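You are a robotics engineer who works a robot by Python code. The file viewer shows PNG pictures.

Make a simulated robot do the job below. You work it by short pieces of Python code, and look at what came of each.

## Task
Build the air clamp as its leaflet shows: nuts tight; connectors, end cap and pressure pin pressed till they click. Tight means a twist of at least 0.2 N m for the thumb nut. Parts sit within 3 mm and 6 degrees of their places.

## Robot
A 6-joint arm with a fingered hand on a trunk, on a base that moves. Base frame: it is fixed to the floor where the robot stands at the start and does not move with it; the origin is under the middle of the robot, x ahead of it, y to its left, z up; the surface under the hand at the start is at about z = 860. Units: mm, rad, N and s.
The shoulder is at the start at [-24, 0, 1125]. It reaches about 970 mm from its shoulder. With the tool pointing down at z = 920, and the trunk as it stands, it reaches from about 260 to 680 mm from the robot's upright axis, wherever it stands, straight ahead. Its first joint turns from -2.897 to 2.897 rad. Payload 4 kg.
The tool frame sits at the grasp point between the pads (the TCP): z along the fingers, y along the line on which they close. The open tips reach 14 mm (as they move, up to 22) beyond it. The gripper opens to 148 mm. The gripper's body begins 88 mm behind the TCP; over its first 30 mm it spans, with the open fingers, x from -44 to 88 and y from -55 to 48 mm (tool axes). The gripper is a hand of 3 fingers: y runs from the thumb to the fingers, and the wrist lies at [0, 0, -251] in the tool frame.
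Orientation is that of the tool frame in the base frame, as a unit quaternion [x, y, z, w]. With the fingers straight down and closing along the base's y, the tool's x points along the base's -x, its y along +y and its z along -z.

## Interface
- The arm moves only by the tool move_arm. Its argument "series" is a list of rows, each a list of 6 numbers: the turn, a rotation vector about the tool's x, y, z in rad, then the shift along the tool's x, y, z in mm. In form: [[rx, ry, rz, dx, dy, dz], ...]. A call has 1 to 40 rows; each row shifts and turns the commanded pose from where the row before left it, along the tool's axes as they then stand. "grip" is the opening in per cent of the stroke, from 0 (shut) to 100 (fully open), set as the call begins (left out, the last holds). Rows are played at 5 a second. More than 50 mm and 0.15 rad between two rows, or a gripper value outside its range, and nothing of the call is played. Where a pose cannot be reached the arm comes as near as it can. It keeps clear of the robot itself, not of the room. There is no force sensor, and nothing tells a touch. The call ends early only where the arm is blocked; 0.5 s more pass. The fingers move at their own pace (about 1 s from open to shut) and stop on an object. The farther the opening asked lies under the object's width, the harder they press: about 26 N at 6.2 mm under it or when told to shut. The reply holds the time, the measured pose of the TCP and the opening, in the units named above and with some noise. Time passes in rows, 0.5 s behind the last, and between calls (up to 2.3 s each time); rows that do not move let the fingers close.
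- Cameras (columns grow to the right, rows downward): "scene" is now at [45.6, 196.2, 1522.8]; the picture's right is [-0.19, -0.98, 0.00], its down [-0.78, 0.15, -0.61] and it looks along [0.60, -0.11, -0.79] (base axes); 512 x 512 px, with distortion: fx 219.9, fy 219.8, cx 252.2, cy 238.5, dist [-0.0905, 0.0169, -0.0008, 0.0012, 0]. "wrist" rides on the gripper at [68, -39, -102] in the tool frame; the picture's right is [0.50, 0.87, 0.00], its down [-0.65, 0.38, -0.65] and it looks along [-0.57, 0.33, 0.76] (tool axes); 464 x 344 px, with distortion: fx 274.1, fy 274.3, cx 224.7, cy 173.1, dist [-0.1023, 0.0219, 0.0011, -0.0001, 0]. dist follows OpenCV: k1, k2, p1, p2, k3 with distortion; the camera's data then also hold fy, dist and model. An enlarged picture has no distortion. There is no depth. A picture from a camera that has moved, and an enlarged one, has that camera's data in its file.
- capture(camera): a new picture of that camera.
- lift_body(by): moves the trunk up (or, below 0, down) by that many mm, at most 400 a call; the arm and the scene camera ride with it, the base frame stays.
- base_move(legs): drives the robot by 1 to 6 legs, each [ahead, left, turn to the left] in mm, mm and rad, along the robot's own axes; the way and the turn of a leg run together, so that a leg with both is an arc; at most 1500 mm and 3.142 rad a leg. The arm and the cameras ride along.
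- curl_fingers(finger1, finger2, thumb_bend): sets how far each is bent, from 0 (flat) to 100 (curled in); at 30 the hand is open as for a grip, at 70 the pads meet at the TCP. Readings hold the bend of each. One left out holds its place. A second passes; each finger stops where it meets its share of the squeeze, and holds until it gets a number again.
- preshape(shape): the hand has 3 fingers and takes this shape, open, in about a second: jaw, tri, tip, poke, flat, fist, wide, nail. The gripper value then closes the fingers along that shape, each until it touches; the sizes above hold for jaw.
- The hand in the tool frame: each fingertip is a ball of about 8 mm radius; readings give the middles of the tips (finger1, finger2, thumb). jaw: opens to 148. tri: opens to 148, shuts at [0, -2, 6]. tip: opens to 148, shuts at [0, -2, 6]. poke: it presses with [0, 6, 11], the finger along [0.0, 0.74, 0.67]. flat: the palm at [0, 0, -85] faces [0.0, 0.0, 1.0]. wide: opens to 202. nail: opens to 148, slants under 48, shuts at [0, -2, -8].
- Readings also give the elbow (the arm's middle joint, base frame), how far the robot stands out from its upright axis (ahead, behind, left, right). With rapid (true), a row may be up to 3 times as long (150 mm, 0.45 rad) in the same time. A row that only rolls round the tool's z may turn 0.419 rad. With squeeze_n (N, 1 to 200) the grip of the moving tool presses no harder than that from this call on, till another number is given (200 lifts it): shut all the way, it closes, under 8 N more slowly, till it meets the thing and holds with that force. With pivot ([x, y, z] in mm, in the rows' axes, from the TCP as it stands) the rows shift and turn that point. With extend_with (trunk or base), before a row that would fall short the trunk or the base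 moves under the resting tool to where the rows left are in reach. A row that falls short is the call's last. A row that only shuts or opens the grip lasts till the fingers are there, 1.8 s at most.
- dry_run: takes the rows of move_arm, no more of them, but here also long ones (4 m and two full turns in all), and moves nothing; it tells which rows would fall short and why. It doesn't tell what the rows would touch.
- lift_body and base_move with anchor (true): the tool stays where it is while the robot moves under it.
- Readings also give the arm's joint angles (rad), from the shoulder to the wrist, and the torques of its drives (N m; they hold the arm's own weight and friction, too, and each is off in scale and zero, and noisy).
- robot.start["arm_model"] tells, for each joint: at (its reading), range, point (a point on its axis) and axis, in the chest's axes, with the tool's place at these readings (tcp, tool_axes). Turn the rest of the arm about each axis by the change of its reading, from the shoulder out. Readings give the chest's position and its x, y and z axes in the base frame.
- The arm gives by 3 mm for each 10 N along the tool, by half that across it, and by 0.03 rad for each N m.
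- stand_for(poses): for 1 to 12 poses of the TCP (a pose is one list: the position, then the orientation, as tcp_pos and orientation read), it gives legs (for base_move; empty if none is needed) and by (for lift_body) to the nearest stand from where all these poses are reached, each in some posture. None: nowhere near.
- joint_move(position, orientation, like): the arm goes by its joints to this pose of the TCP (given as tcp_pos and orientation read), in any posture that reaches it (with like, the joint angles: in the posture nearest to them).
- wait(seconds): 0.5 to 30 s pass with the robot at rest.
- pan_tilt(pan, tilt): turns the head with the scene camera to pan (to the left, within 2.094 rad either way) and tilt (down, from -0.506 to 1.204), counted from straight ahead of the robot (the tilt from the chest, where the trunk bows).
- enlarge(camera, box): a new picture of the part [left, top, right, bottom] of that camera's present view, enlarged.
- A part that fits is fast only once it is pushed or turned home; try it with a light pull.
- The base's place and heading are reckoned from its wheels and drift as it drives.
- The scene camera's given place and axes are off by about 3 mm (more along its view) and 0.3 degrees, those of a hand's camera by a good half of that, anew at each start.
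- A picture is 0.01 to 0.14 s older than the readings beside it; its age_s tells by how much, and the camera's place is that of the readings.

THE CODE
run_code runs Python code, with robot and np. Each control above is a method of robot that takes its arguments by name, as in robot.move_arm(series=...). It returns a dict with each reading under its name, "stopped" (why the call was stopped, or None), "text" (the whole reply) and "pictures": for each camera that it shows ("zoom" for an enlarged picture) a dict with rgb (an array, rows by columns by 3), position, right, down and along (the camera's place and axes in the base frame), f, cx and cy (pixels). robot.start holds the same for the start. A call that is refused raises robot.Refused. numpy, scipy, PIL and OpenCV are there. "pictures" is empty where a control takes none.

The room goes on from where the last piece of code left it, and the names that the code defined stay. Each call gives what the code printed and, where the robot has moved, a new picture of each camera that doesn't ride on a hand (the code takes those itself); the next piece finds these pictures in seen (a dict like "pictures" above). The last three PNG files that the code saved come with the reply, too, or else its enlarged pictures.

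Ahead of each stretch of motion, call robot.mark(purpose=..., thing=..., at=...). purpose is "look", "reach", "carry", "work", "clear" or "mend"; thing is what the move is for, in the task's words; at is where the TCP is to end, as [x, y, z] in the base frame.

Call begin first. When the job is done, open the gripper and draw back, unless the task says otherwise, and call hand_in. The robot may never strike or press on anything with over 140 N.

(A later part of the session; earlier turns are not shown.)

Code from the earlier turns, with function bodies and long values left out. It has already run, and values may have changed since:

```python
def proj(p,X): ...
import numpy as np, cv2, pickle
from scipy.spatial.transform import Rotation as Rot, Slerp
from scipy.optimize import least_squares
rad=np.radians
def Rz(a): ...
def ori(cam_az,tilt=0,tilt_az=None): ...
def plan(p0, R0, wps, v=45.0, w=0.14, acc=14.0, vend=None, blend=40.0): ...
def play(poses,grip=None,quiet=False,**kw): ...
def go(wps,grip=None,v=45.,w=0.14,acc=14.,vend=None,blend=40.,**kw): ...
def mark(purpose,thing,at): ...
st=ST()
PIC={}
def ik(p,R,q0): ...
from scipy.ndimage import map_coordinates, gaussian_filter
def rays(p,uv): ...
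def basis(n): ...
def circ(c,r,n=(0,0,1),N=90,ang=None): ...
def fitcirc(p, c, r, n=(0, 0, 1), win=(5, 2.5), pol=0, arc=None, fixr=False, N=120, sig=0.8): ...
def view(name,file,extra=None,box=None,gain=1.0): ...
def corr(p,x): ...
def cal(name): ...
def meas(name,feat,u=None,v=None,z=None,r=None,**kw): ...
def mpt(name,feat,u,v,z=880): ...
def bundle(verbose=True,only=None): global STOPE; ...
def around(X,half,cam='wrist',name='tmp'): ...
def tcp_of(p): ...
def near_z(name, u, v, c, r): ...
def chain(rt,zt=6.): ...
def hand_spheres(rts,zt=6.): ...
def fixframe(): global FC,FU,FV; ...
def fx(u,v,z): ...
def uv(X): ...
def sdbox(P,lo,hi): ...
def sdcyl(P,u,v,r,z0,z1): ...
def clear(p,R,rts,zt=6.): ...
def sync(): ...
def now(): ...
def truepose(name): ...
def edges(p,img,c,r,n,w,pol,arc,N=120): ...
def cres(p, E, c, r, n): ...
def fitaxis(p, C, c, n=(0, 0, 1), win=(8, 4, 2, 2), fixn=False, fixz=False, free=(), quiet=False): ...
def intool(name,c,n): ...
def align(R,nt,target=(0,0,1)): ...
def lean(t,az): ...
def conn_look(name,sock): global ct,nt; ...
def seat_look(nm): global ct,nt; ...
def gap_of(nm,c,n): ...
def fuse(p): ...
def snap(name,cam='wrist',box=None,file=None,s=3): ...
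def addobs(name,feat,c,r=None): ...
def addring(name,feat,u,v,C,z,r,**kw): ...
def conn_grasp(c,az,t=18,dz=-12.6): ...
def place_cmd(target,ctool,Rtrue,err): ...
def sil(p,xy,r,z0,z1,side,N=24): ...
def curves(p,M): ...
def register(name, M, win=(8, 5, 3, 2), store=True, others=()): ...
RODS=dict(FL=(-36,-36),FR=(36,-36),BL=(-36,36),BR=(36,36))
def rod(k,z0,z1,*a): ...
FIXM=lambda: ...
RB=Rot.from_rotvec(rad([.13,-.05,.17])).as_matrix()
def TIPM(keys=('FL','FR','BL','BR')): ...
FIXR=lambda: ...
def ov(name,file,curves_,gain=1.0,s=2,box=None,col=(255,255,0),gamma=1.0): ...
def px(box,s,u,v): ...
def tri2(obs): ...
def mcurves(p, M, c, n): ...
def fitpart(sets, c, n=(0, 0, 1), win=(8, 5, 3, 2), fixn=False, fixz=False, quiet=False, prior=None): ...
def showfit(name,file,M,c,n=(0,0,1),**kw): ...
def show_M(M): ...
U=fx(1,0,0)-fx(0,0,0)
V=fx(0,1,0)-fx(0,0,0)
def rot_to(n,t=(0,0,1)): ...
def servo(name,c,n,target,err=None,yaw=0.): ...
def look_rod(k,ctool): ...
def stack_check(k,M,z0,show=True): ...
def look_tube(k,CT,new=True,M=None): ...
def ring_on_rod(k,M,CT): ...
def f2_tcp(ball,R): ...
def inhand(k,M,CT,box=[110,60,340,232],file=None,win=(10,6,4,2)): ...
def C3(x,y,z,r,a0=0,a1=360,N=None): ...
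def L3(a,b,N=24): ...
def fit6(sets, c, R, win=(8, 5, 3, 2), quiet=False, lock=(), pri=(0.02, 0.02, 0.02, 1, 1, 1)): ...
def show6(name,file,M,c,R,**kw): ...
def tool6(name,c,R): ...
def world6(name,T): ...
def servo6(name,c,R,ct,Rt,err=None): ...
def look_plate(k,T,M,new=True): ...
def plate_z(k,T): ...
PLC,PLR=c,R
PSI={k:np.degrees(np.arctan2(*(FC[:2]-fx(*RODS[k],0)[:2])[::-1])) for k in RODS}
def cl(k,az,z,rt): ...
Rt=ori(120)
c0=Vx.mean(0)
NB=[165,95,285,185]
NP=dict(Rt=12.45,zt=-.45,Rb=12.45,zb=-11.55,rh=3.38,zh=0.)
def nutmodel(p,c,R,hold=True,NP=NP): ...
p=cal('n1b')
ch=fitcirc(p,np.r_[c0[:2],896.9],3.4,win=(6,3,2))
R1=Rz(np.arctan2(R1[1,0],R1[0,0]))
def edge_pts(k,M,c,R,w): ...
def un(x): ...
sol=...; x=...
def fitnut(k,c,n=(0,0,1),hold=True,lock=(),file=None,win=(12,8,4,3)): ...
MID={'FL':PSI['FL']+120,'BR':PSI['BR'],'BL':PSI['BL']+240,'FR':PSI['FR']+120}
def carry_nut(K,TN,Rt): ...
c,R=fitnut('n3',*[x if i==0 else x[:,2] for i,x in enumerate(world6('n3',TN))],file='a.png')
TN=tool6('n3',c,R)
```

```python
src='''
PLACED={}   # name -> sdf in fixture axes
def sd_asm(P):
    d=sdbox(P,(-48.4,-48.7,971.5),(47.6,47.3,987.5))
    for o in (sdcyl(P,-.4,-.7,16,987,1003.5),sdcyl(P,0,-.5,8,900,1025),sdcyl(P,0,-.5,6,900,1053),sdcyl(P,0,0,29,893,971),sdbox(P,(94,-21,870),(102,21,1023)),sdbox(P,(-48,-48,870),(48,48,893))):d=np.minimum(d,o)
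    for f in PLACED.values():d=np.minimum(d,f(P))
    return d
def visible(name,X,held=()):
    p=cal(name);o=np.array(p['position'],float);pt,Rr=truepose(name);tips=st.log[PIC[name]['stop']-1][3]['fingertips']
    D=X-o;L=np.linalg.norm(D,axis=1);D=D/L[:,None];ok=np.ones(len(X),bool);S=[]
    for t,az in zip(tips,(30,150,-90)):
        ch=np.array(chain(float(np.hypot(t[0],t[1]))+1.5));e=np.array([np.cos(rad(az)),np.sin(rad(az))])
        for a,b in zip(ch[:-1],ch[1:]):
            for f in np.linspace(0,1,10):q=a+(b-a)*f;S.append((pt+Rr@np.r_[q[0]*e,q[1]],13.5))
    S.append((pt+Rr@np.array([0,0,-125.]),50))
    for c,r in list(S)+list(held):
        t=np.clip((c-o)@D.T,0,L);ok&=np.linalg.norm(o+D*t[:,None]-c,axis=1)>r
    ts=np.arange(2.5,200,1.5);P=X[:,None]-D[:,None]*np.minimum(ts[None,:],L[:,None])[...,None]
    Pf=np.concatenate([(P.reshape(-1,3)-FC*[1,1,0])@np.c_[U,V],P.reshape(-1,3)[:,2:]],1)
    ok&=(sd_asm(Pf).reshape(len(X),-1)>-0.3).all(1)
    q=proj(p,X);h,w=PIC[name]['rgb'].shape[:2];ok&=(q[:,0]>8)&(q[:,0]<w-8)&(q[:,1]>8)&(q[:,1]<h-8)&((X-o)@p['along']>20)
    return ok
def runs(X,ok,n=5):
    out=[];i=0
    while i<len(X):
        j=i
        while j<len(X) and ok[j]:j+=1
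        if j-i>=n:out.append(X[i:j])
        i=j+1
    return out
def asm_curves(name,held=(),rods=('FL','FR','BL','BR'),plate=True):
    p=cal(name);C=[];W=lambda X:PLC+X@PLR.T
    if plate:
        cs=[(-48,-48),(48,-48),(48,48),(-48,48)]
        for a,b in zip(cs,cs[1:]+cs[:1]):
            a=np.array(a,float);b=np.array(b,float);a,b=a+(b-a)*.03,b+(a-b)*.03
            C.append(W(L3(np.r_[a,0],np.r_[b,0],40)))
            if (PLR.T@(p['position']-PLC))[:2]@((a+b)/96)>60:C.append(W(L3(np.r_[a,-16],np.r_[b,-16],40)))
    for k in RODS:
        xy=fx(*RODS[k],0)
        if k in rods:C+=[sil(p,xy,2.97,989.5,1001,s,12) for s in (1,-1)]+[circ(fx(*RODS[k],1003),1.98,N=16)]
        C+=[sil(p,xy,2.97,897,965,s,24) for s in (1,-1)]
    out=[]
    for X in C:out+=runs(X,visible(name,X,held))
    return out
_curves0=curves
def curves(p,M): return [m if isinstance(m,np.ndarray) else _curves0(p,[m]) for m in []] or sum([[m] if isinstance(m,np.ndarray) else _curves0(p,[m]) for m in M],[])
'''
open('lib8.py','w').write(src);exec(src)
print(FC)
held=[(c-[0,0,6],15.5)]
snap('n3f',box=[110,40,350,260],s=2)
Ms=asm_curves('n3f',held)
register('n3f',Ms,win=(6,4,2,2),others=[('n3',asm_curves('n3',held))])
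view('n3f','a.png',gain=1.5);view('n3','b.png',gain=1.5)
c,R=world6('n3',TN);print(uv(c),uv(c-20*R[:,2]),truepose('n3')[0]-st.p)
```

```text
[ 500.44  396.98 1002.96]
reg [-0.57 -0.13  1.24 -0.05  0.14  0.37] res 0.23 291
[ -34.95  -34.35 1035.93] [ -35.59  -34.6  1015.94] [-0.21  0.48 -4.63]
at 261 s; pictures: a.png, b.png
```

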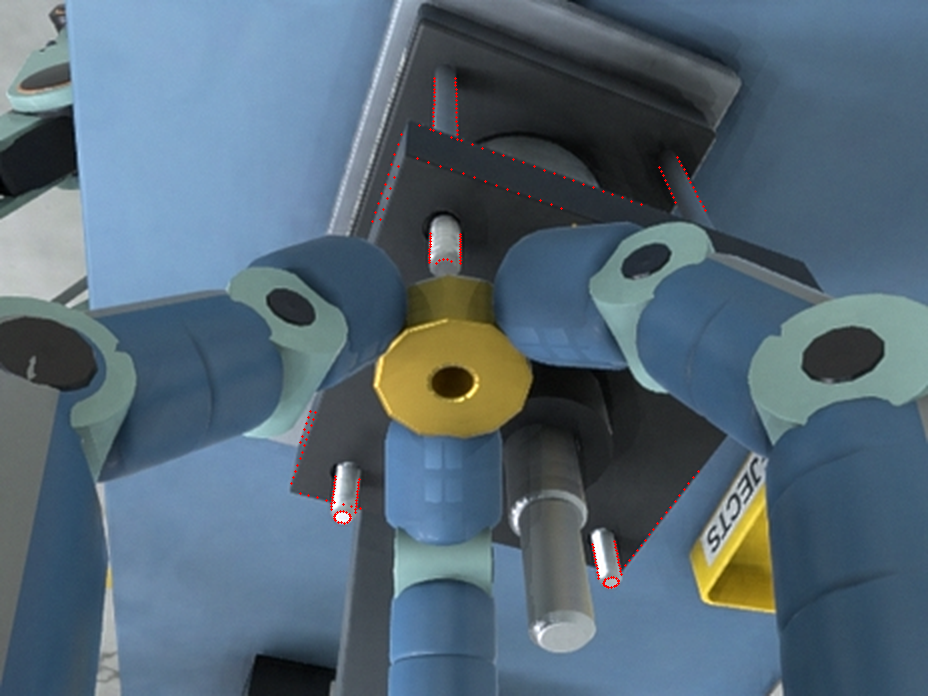

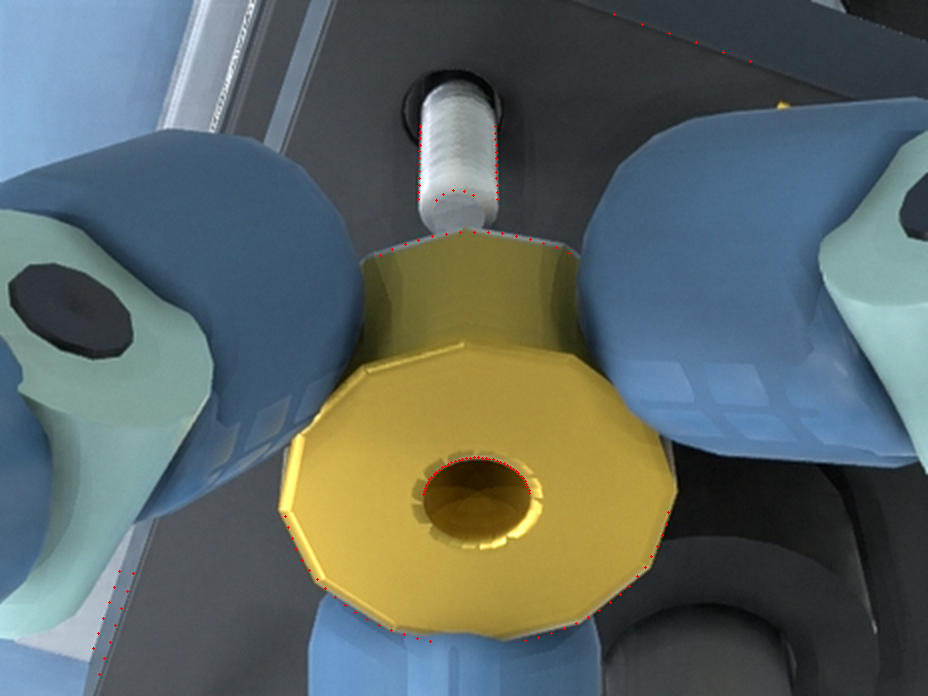

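```python
def look_nut(k,TN,K,hold=True,show=True,rods=None):
    snap(k,box=NB,s=2);snap(k+'f',box=[110,40,350,260],s=2)
    c,R=world6(k,TN);held=[(c-[0,0,6],15.5),(c-[0,0,16],9)]
    rods=[r for r in RODS if r not in PLACED and (r!=K or c[2]>1034)] if rods is None else rods
    register(k+'f',asm_curves(k+'f',held,rods),win=(6,4,2,2),others=[(k,asm_curves(k,held,rods))] if c[2]>1034 else ())
    c,R=world6(k,TN);c,R=fitnut(k,c,R[:,2],hold=hold,file='a.png' if show else None);T=tool6(k,c,R)
    print('nut top',uv(c)-np.r_[RODS[K],0],'bottom',uv(c-20*R[:,2])-np.r_[RODS[K],0],'tilt',np.degrees(R[:2,2]),'yaw %.1f'%(np.degrees(np.arctan2(R[1,0],R[0,0]))%30),'tool',T[0],'err',truepose(k)[0]-st.p)
    if show:view(k+'f','b.png',gain=1.4)
    return c,R,T
pc,Rc=servo('n3',c-20*R[:,2],R[:,2],fx(*RODS['FL'],1005.2),err=(0,0.4,-3.6))
mark('carry','thumb nut',pc)
go([(pc+[0,0,3],Rc),(pc,Rc)],v=5,acc=4,vend=2.5,blend=2)
c,R,TN=look_nut('n4',TN,'FL')
```

```text
t 262.4 tcp [ 466.8  440.1 1027.2] err [ 0.27  1.31 -3.46] rot err deg [ 0.28  0.27 -0.08] w 19.0 stopped None
  tips [[14.8, 9.0, 4.4], [-16.9, 10.6, 6.1], [-1.0, -14.4, 6.3]] q [-0.578, 0.408, 0.0, 1.618, -0.108, 1.026, 1.264] tau [-1.02, -24.57, -0.43, -5.81, -0.1, 0.16, -0.13]
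reg [-0.64 -0.08  1.02  0.22  0.37  0.14] res 0.23 210
nut top [  -0.54   -0.69 1024.57] bottom [  -0.55   -0.29 1004.58] tilt [-1.14  0.11] yaw 17.1 tool [-1.24  2.73  2.1 ] err [-0.43  0.88 -4.04]
at 262 s; pictures: scene, a.png, b.png
```

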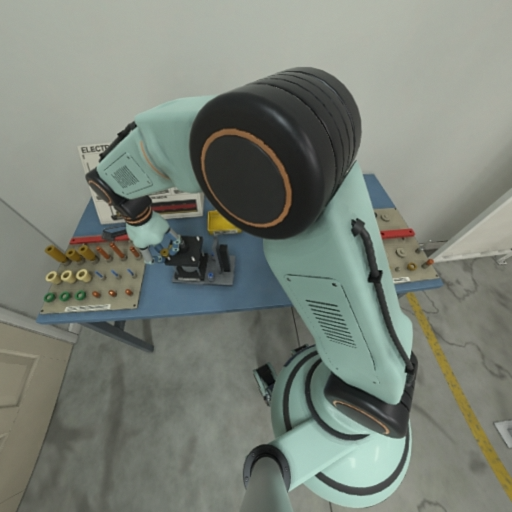

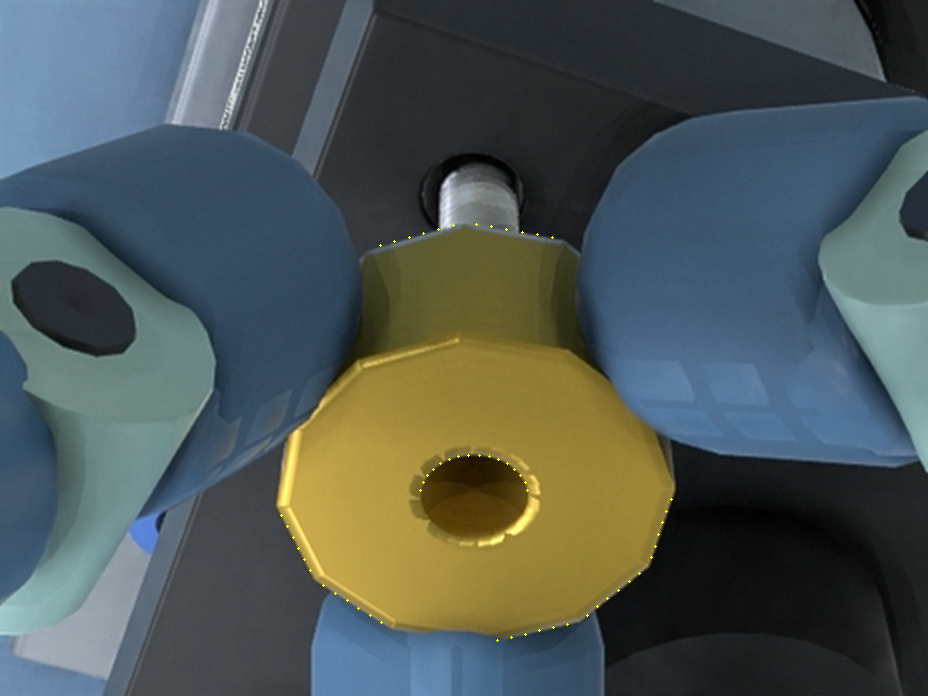

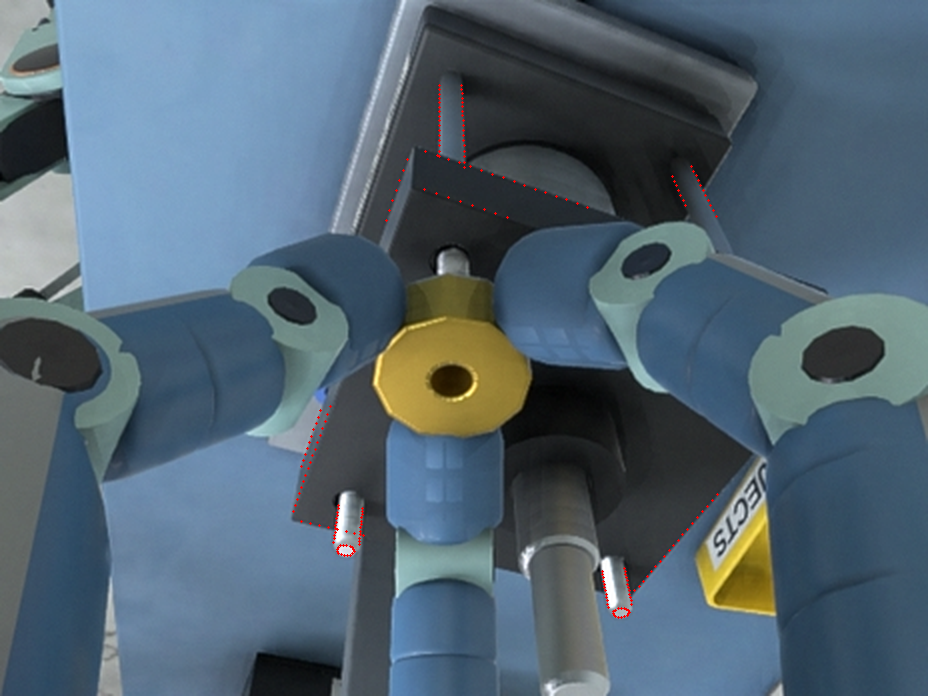

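```python
P0=st.p+0.5*U+0.35*V
mark('carry','thumb nut',P0+[0,0,-7])
play([(P0+[0,0,-z],st.R) for z in (1,3,5,7)])
c,R,TN=look_nut('n5',TN,'FL')
```

```text
t 263.7 tcp [ 468.5  437.8 1022.1] err [ 1.68 -0.45 -1.56] rot err deg [ 0.3   0.43 -0.15] w 19.5 stopped None
  tips [[14.5, 10.1, 5.5], [-15.9, 11.4, 6.0], [-1.0, -14.4, 6.3]] q [-0.571, 0.414, 0.0, 1.627, -0.106, 1.011, 1.258] tau [-0.21, -24.34, -0.47, -6.06, -0.48, -0.06, -0.2]
reg [ 0.07 -0.08  1.25  0.18  0.38  0.05] res 0.24 209
nut top [   0.56    1.37 1018.94] bottom [  0.87   1.14 998.94] tilt [0.76 0.81] yaw 18.9 tool [-0.77  2.68  1.91] err [ 1.12 -0.39 -2.87]
at 264 s; pictures: scene, a.png, b.png
```

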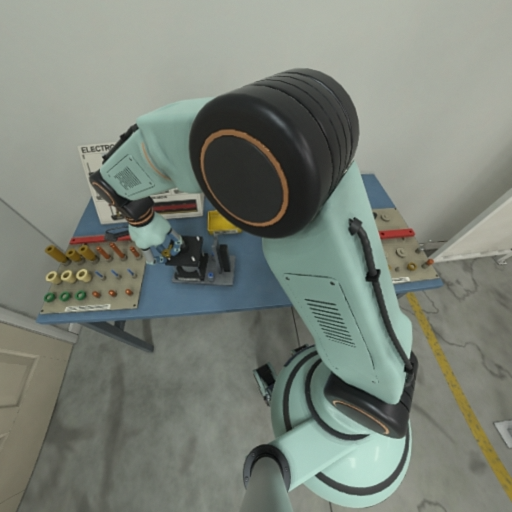

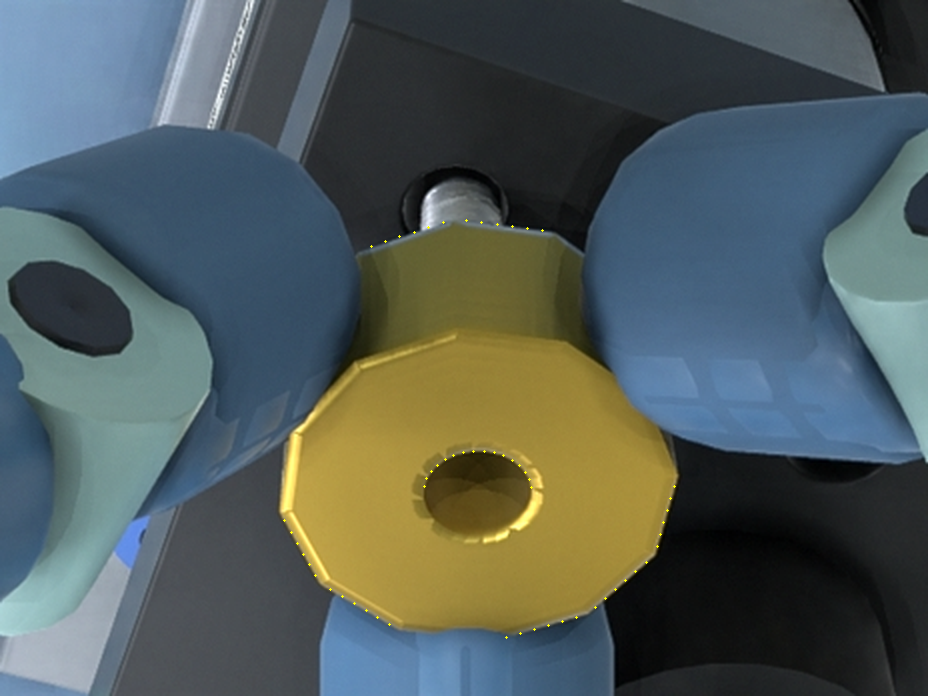

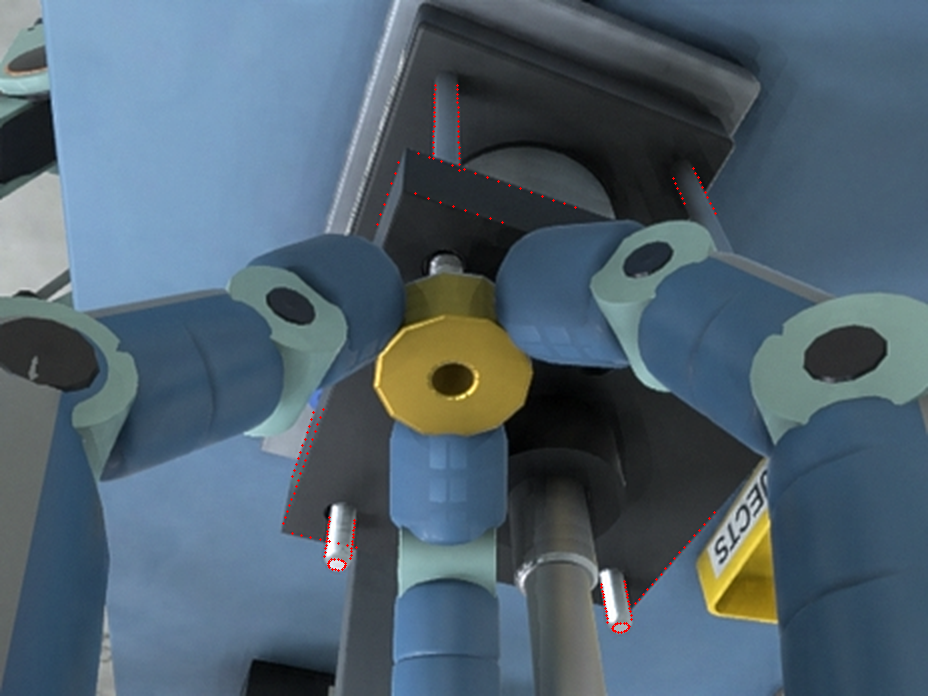

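```python
P0=st.p-0.7*U-1.0*V
mark('carry','thumb nut',P0+[0,0,-5])
play([(P0+[0,0,-z],st.R) for z in (1,3,5)])
c,R,TN=look_nut('n6',TN,'FL')
```

```text
t 264.6 tcp [ 466.8  439.9 1016.7] err [ 0.89  0.83 -1.96] rot err deg [ 0.28  0.27 -0.08] w 19.4 stopped None
  tips [[14.5, 10.1, 5.5], [-15.9, 11.4, 6.0], [-1.0, -14.4, 6.3]] q [-0.574, 0.419, 0.0, 1.634, -0.11, 0.998, 1.264] tau [-1.0, -23.74, -0.7, -5.45, 0.12, 0.01, -0.13]
reg [-0.98  0.28  1.39  0.14  0.21  0.04] res 0.24 198
nut top [  -0.04   -0.27 1014.44] bottom [  0.35   0.19 994.45] tilt [-1.16  1.25] yaw 19.0 tool [-0.72  2.54  1.89] err [ 0.59 -0.5  -2.38]
at 265 s; pictures: scene, a.png, b.png
```

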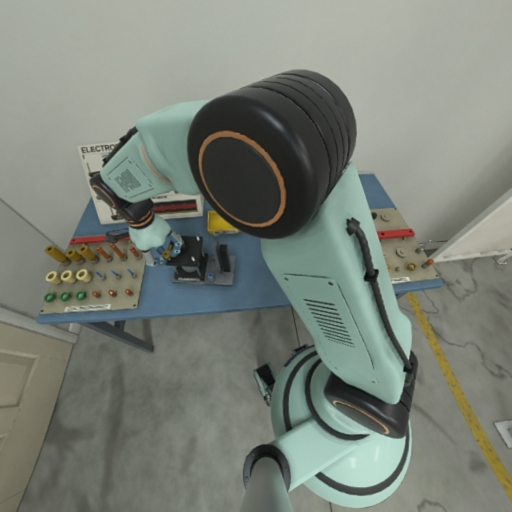

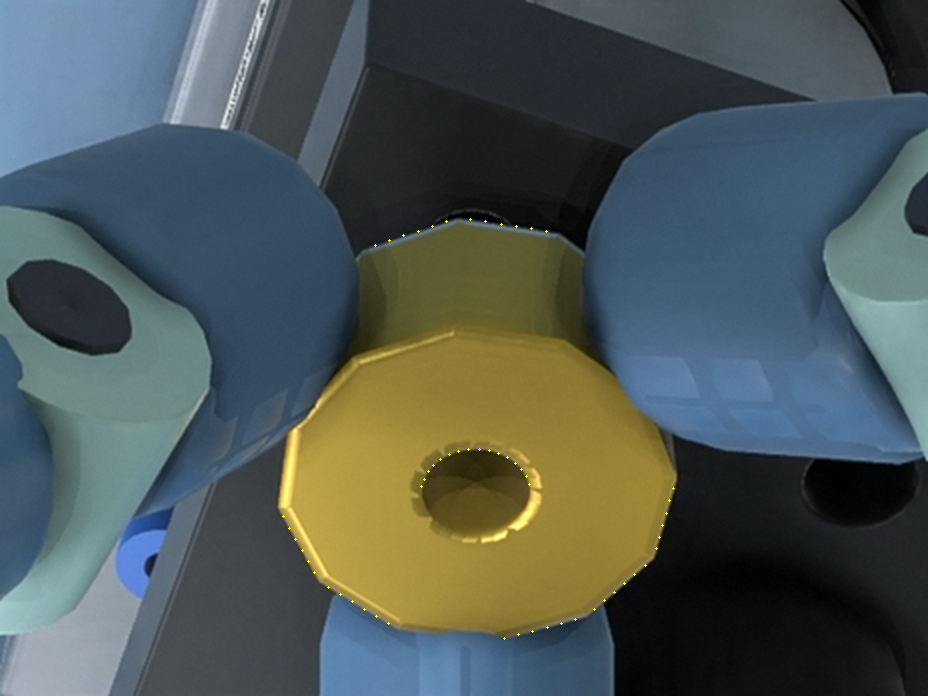

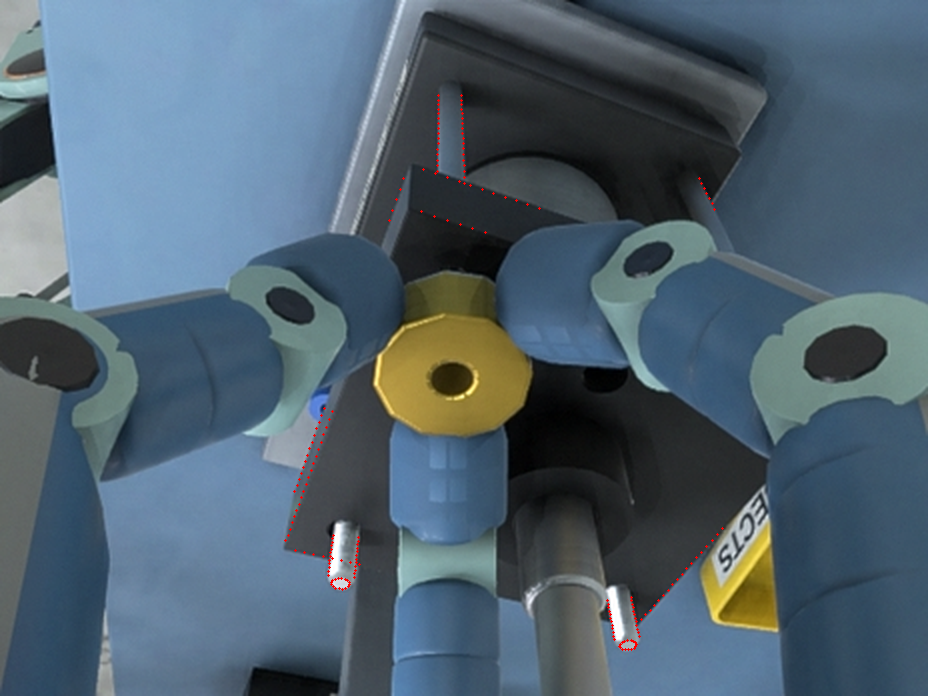

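```python
P0=st.p.copy()
mark('carry','thumb nut',P0+[0,0,-5])
play([(P0+[0,0,-z],st.R) for z in (1.5,3.5,5)])
c,R,TN=look_nut('n7',TN,'FL')
```

```text
t 265.7 tcp [ 466.6  438.4 1014.6] err [ 0.69 -0.67  0.94] rot err deg [ 0.35  0.18 -0.05] w 20.1 stopped None
  tips [[14.5, 10.1, 5.5], [-15.9, 11.4, 6.0], [-0.1, -13.6, 4.8]] q [-0.574, 0.421, 0.0, 1.642, -0.11, 0.988, 1.265] tau [-1.29, -21.03, -0.4, -4.28, 0.23, 0.3, -0.14]
reg [-0.1  -0.19  1.24  0.03  0.15  0.13] res 0.24 196
nut top [   0.85    0.33 1011.64] bottom [  0.79   0.39 991.64] tilt [-0.17 -0.16] yaw 19.0 tool [-0.92  3.22  1.15] err [ 0.49 -1.09 -0.93]
at 266 s; pictures: scene, a.png, b.png
```

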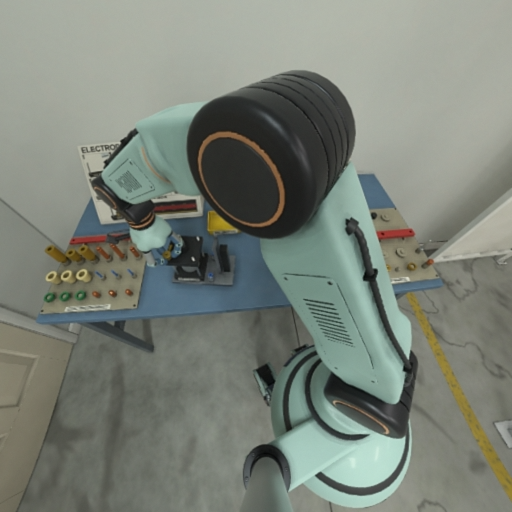

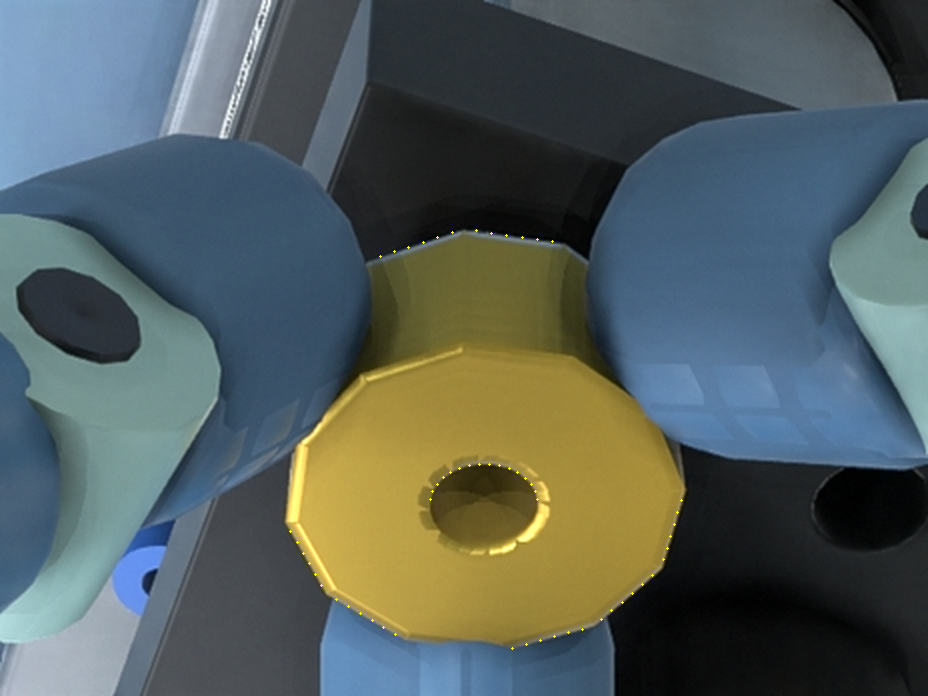

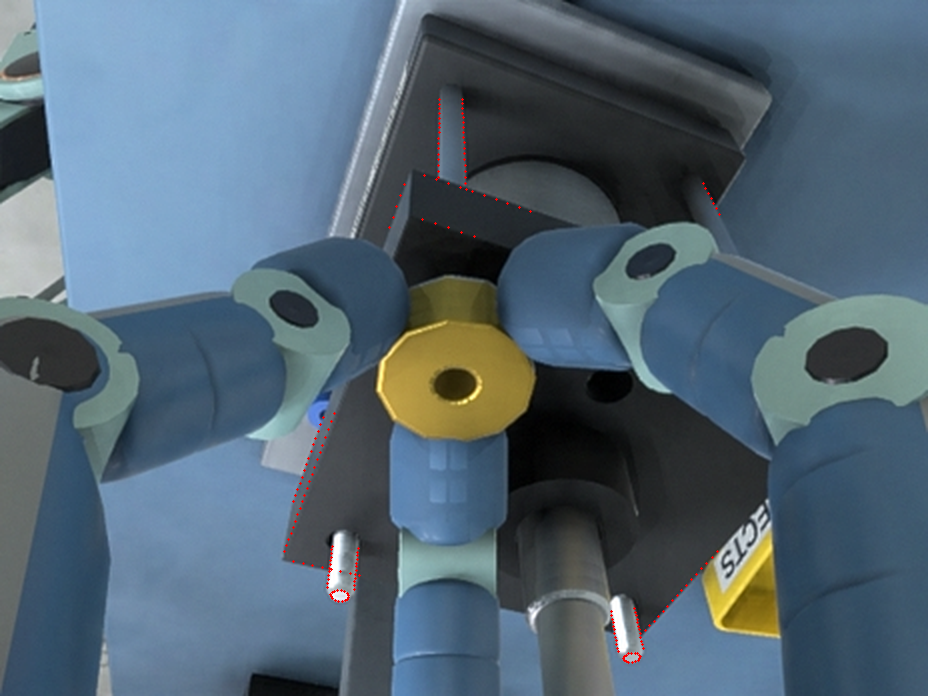

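```python
def turn_about(axis,deg,dz=0,n=None,fr=None):
    n=n or int(np.ceil(abs(rad(deg))/0.148));P0=st.p.copy();R0=st.R.copy();a=np.r_[axis[:2],0];out=[]
    for f in (fr if fr is not None else np.arange(1,n+1)/n):
        Q=Rz(rad(deg)*f);out.append((a+Q@(P0-a)+[0,0,dz*f],Q@R0))
    return out
def camaz(R): d=R@np.array([np.cos(rad(-30)),np.sin(rad(-30)),0]);return np.degrees(np.arctan2(d[1],d[0]))
ax=0.5*(st.p+st.R@TN[0])+0.5*(fx(*RODS['FL'],0)-[0.3,0,0]);print(ax[:2],(st.p+st.R@TN[0])[:2],camaz(st.R))
ps=turn_about(ax,-68,dz=0.2)
print(min(([x for x in clear(p_+[0.3,0,-1],R_,18) if x[0] not in RODS][0] for p_,R_ in ps),key=lambda x:x[1][0]))
mark('work','thumb nut',ps[-1][0])
play(ps)
c,R,TN=look_nut('n8',TN,'FL')
```

```text
[468.72 437.13] [468.74 437.23] 103.31030941030522
('boss', (10.9, 'f'))
t 267.9 tcp [ 470.3  441.1 1012.8] err [ 0.84  0.64 -1.06] rot err deg [0.19 0.11 0.07] w 19.6 stopped None
  tips [[14.5, 10.1, 5.5], [-16.2, 11.3, 6.2], [-0.1, -13.6, 4.8]] q [-0.555, 0.438, 0.0, 1.611, -0.07, 1.012, 2.407] tau [-1.21, -20.31, -0.67, -4.77, 0.31, -0.36, -0.1]
reg [ 0.8   0.51  1.58 -0.1  -0.05 -0.36] res 0.26 117
nut top [   1.58   -1.45 1008.95] bottom [  2.2   -1.47 988.96] tilt [0.28 1.73] yaw 15.5 tool [-2.12  3.96  3.34] err [-0.26 -0.63 -1.69]
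at 268 s; pictures: scene, a.png, b.png
```

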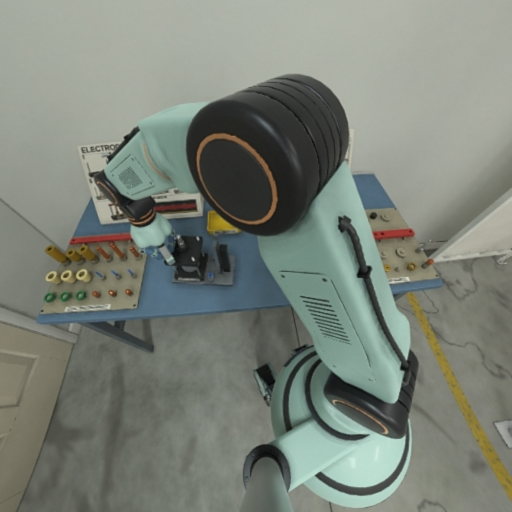

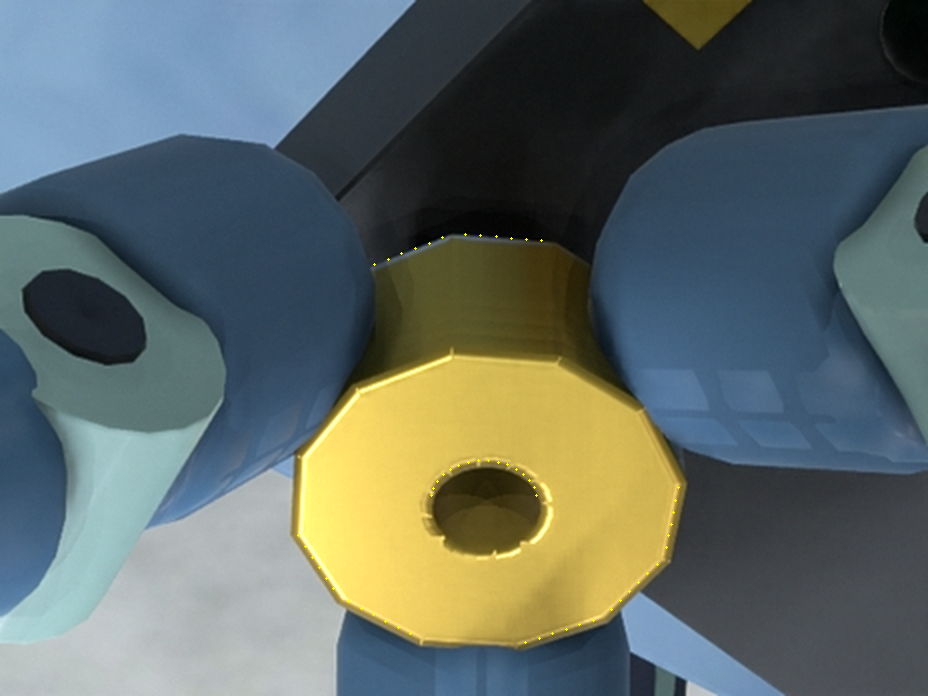

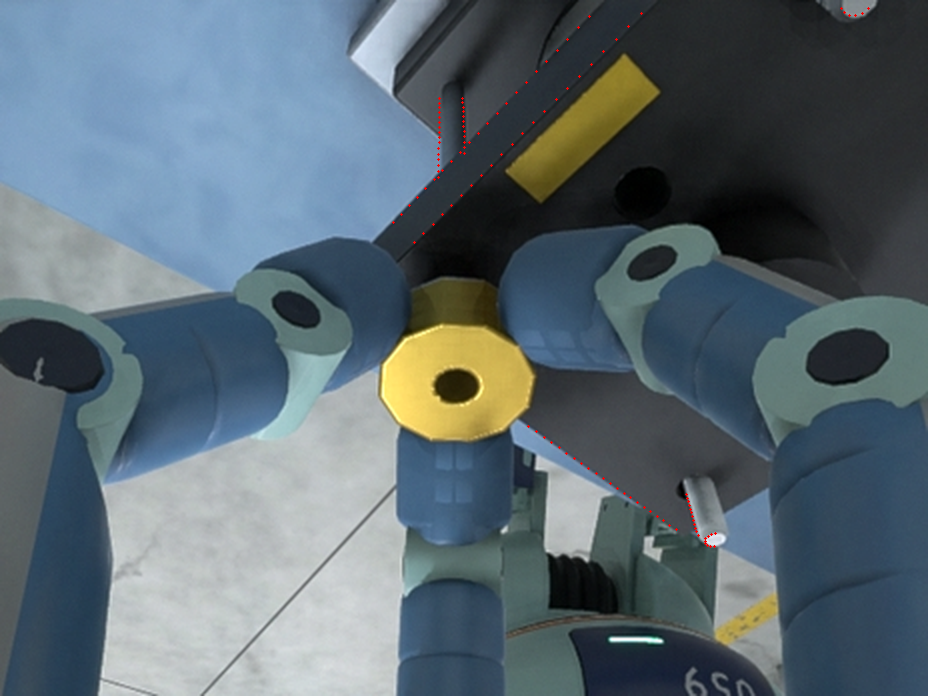

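```python
def nutz(k,K,z0,hold=False,show=False):
    snap(k,box=NB,s=2);snap(k+'f',box=[110,40,350,260],s=2)
    c=fx(*RODS[K],z0);held=[(c-[0,0,6],15.5),(c-[0,0,16],9)];rods=[r for r in RODS if r not in PLACED and r!=K]
    register(k+'f',asm_curves(k+'f',held,rods),win=(6,4,2,2))
    p=cal(k);img=gaussian_filter(PIC[k]['rgb'].astype(float),(.8,.8,0));gm=np.sqrt(sum(np.gradient(img,axis=a)**2 for a in (0,1)).sum(2));best=None
    c1,_=fitpart([(k,[('c',0,12.27,[(95,165),(195,265)]),('c',-12.38,12.22,[(-30,30)])])],c,win=(14,10,6,4),fixn=True,fixz=True,quiet=True)
    for y in (0,6,12,18,24):
        R=Rz(rad(y));c2,R=fit6([(k,nutmodel(p,c1,R,hold)[1:])],c1,R,win=(4,2,2),lock=(2,3,4),quiet=True)
        q=np.concatenate([proj(p,c2+X@R.T) for X in nutmodel(p,c2,R,hold)[1:]]);s=np.log(1+map_coordinates(gm,[q[:,1],q[:,0]],order=1,mode='nearest')).mean()
        if best is None or s>best[0]:best=(s,c2,R)
    _,c2,R=best
    o=np.array(p['position']);d=c2-o;t=((c[:2]-o[:2])@d[:2])/(d[:2]@d[:2]);c3=o+t*d
    pt,Rr=truepose(k);yaw=np.degrees(np.arctan2(R[1,0],R[0,0]))%30
    print('nut top z %.2f'%c3[2],'side',(c3-c)[:2],'yaw %.1f'%yaw,'in tool',Rr.T@(c3-pt),'err',pt-st.p)
    if show:show6(k,'a.png',nutmodel(p,c2,R,hold)[1:],c2,R,gain=1.2);view(k+'f','b.png',gain=1.4)
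    return c3[2],yaw
for k in ('n7','n8'):pass
def back_swing(K,z,az,err=(0.4,-0.2,-2.0),g=24):
    # open, then swing to the stroke's start, upright over the rod
    Rn=RB@ori(az);pn=fx(*RODS[K],z)-np.array(err);P0=st.p.copy();R0=st.R.copy();sl=Slerp([0,1],Rot.from_matrix([R0,Rn]))
    n=int(np.ceil(Rot.from_matrix(R0.T@Rn).magnitude()/0.148))
    return play([(P0,R0)]+[(P0+(pn-P0)*min(1,2*f),sl(f).as_matrix()) for f in np.arange(1,n+1)/n],grip=g)
mark('work','thumb nut',fx(*RODS['FL'],1011.5))
back_swing('FL',1011.7,MID['FL']+35)
z,yaw=nutz('n9','FL',1011,show=True)
```

```text
t 271.0 tcp [ 469.2  438.1 1009.9] err [ 0.6   0.87 -3.8 ] rot err deg [0.24 0.32 0.18] w 36.0 stopped None
  tips [[21.9, 13.5, 6.4], [-22.1, 11.6, 6.8], [0.0, -24.9, 4.5]] q [-0.555, 0.415, 0.0, 1.66, -0.079, 0.953, 1.227] tau [-1.19, -23.32, -0.59, -5.57, -0.14, 0.14, -0.13]
reg [-0.78 -0.13  0.81  0.03  0.25  0.06] res 0.24 204
nut top z 1012.41 side [0.08 0.02] yaw 13.8 in tool [-0.08  0.26 -3.09] err [ 0.24 -0.01 -4.38]
at 271 s; pictures: scene, a.png, b.png
```

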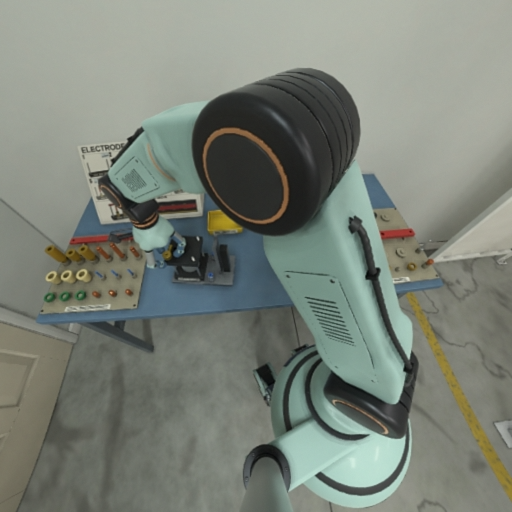

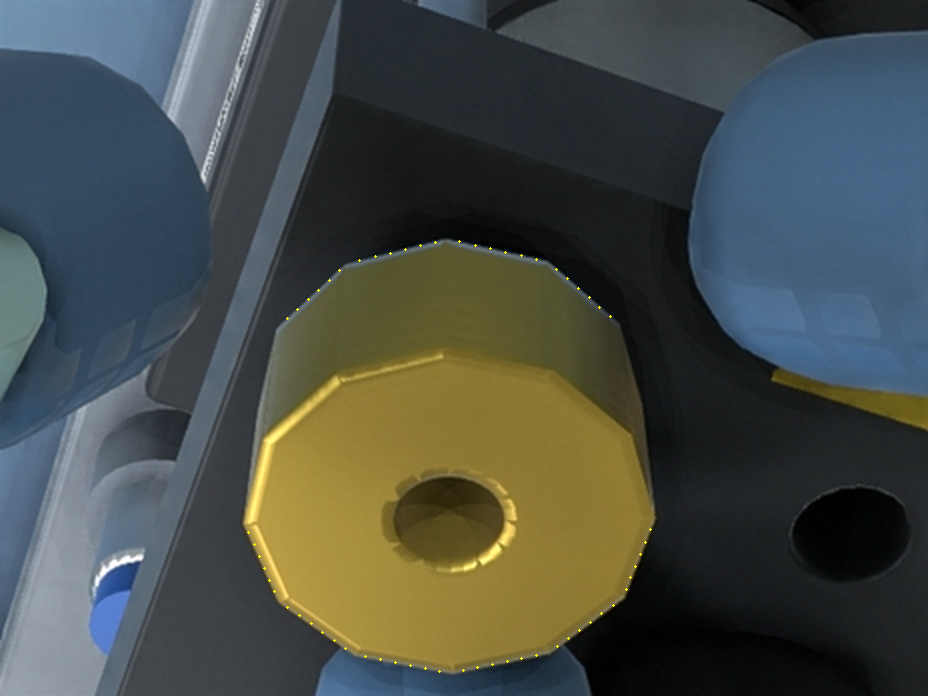

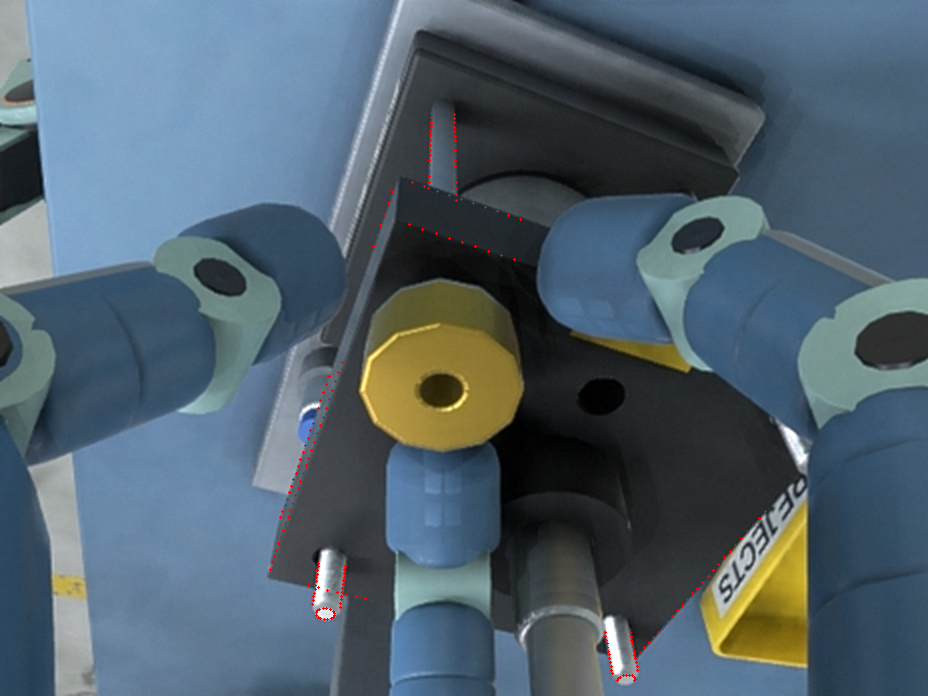

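```python
def roll(deg,fr=(.22,.55,.85,1)):
    return [(st.p.copy(),st.R@Rz(rad(deg)*f)) for f in fr]
TAU0=-0.13
def stroke(deg=70,sq=15,fr=(.22,.55,.85,1)):
    r=play([(st.p,st.R)]*2+roll(deg,fr),grip=0,squeeze_n=sq,quiet=True)
    t=r['joint torques'];print('stroke: t %.1f twist %.2f tau'%(r['time'],t[6]-TAU0),t,'w',r['width'],r['fingertips'],r['stopped']);return t[6]-TAU0
def back(deg=70,g=24):
    r=play([(st.p,st.R)]+roll(-deg),grip=g,quiet=True)
    if r['stopped']:print(r['text'])
stroke();back()
z,yaw=nutz('n10','FL',1012,show=True)
```

```text
stroke: t 273.4 twist 0.03 tau [-1.44, -26.15, -0.59, -5.31, 0.51, 0.42, -0.1] w 20.4 [[15.1, 8.2, 5.9], [-15.8, 10.1, 6.2], [0.5, -17.0, 5.0]] None
reg [-0.63  0.19  1.73 -0.04  0.18  0.41] res 0.23 203
nut top z 1012.21 side [0.06 0.01] yaw 6.3 in tool [-0.08  0.42 -2.91] err [ 0.07  0.01 -4.39]
at 276 s; pictures: scene, a.png, b.png
```

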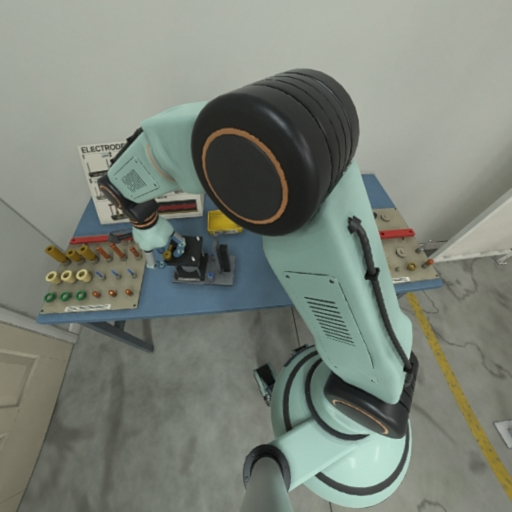

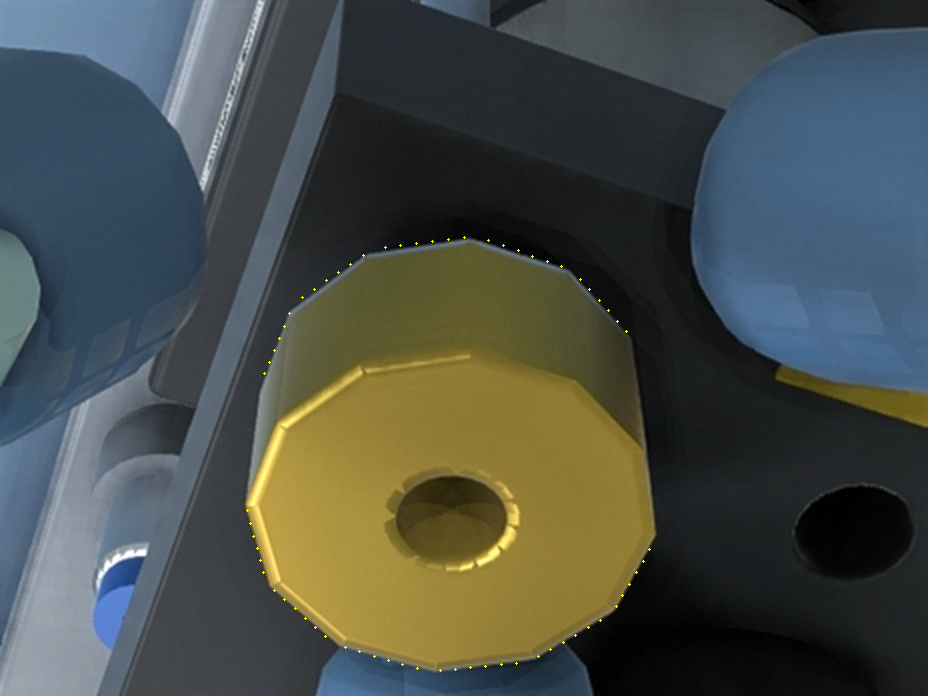

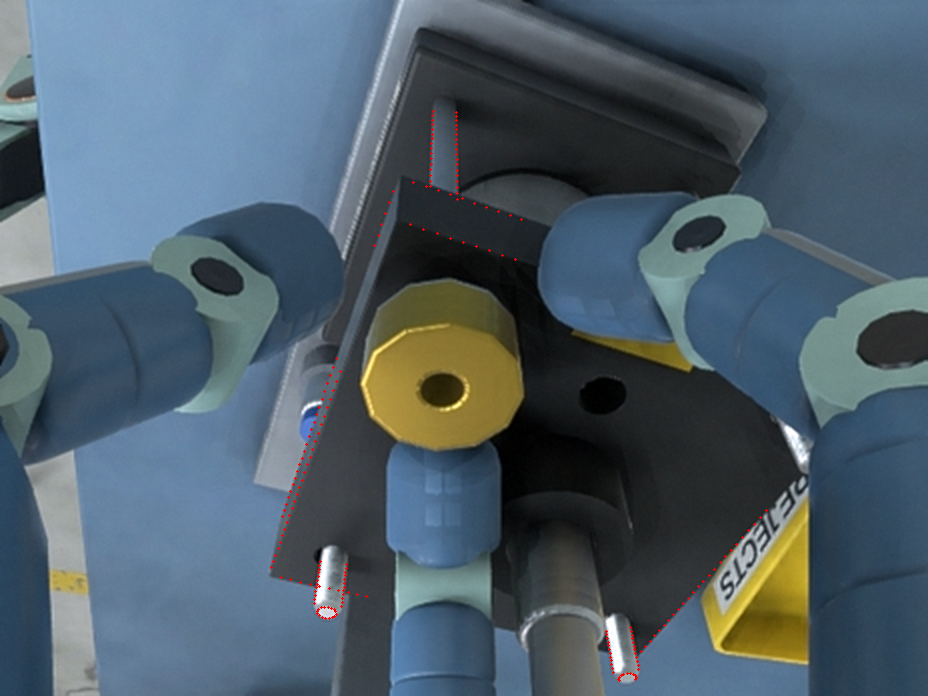

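```python
snap('n10s',cam='scene',box=[150,232,190,272],file='a.png',s=2)
p=cal('n10s')
ov('n10s','b.png',[circ(fx(-36,-36,1012.2),12.3),circ(fx(-36,-36,1000),12.3),circ(fx(-36,-36,992.2),7),circ(fx(-36,-36,987.5),3.7)],gain=1.8)
```

```text
at 276 s; pictures: a.png, b.png
```

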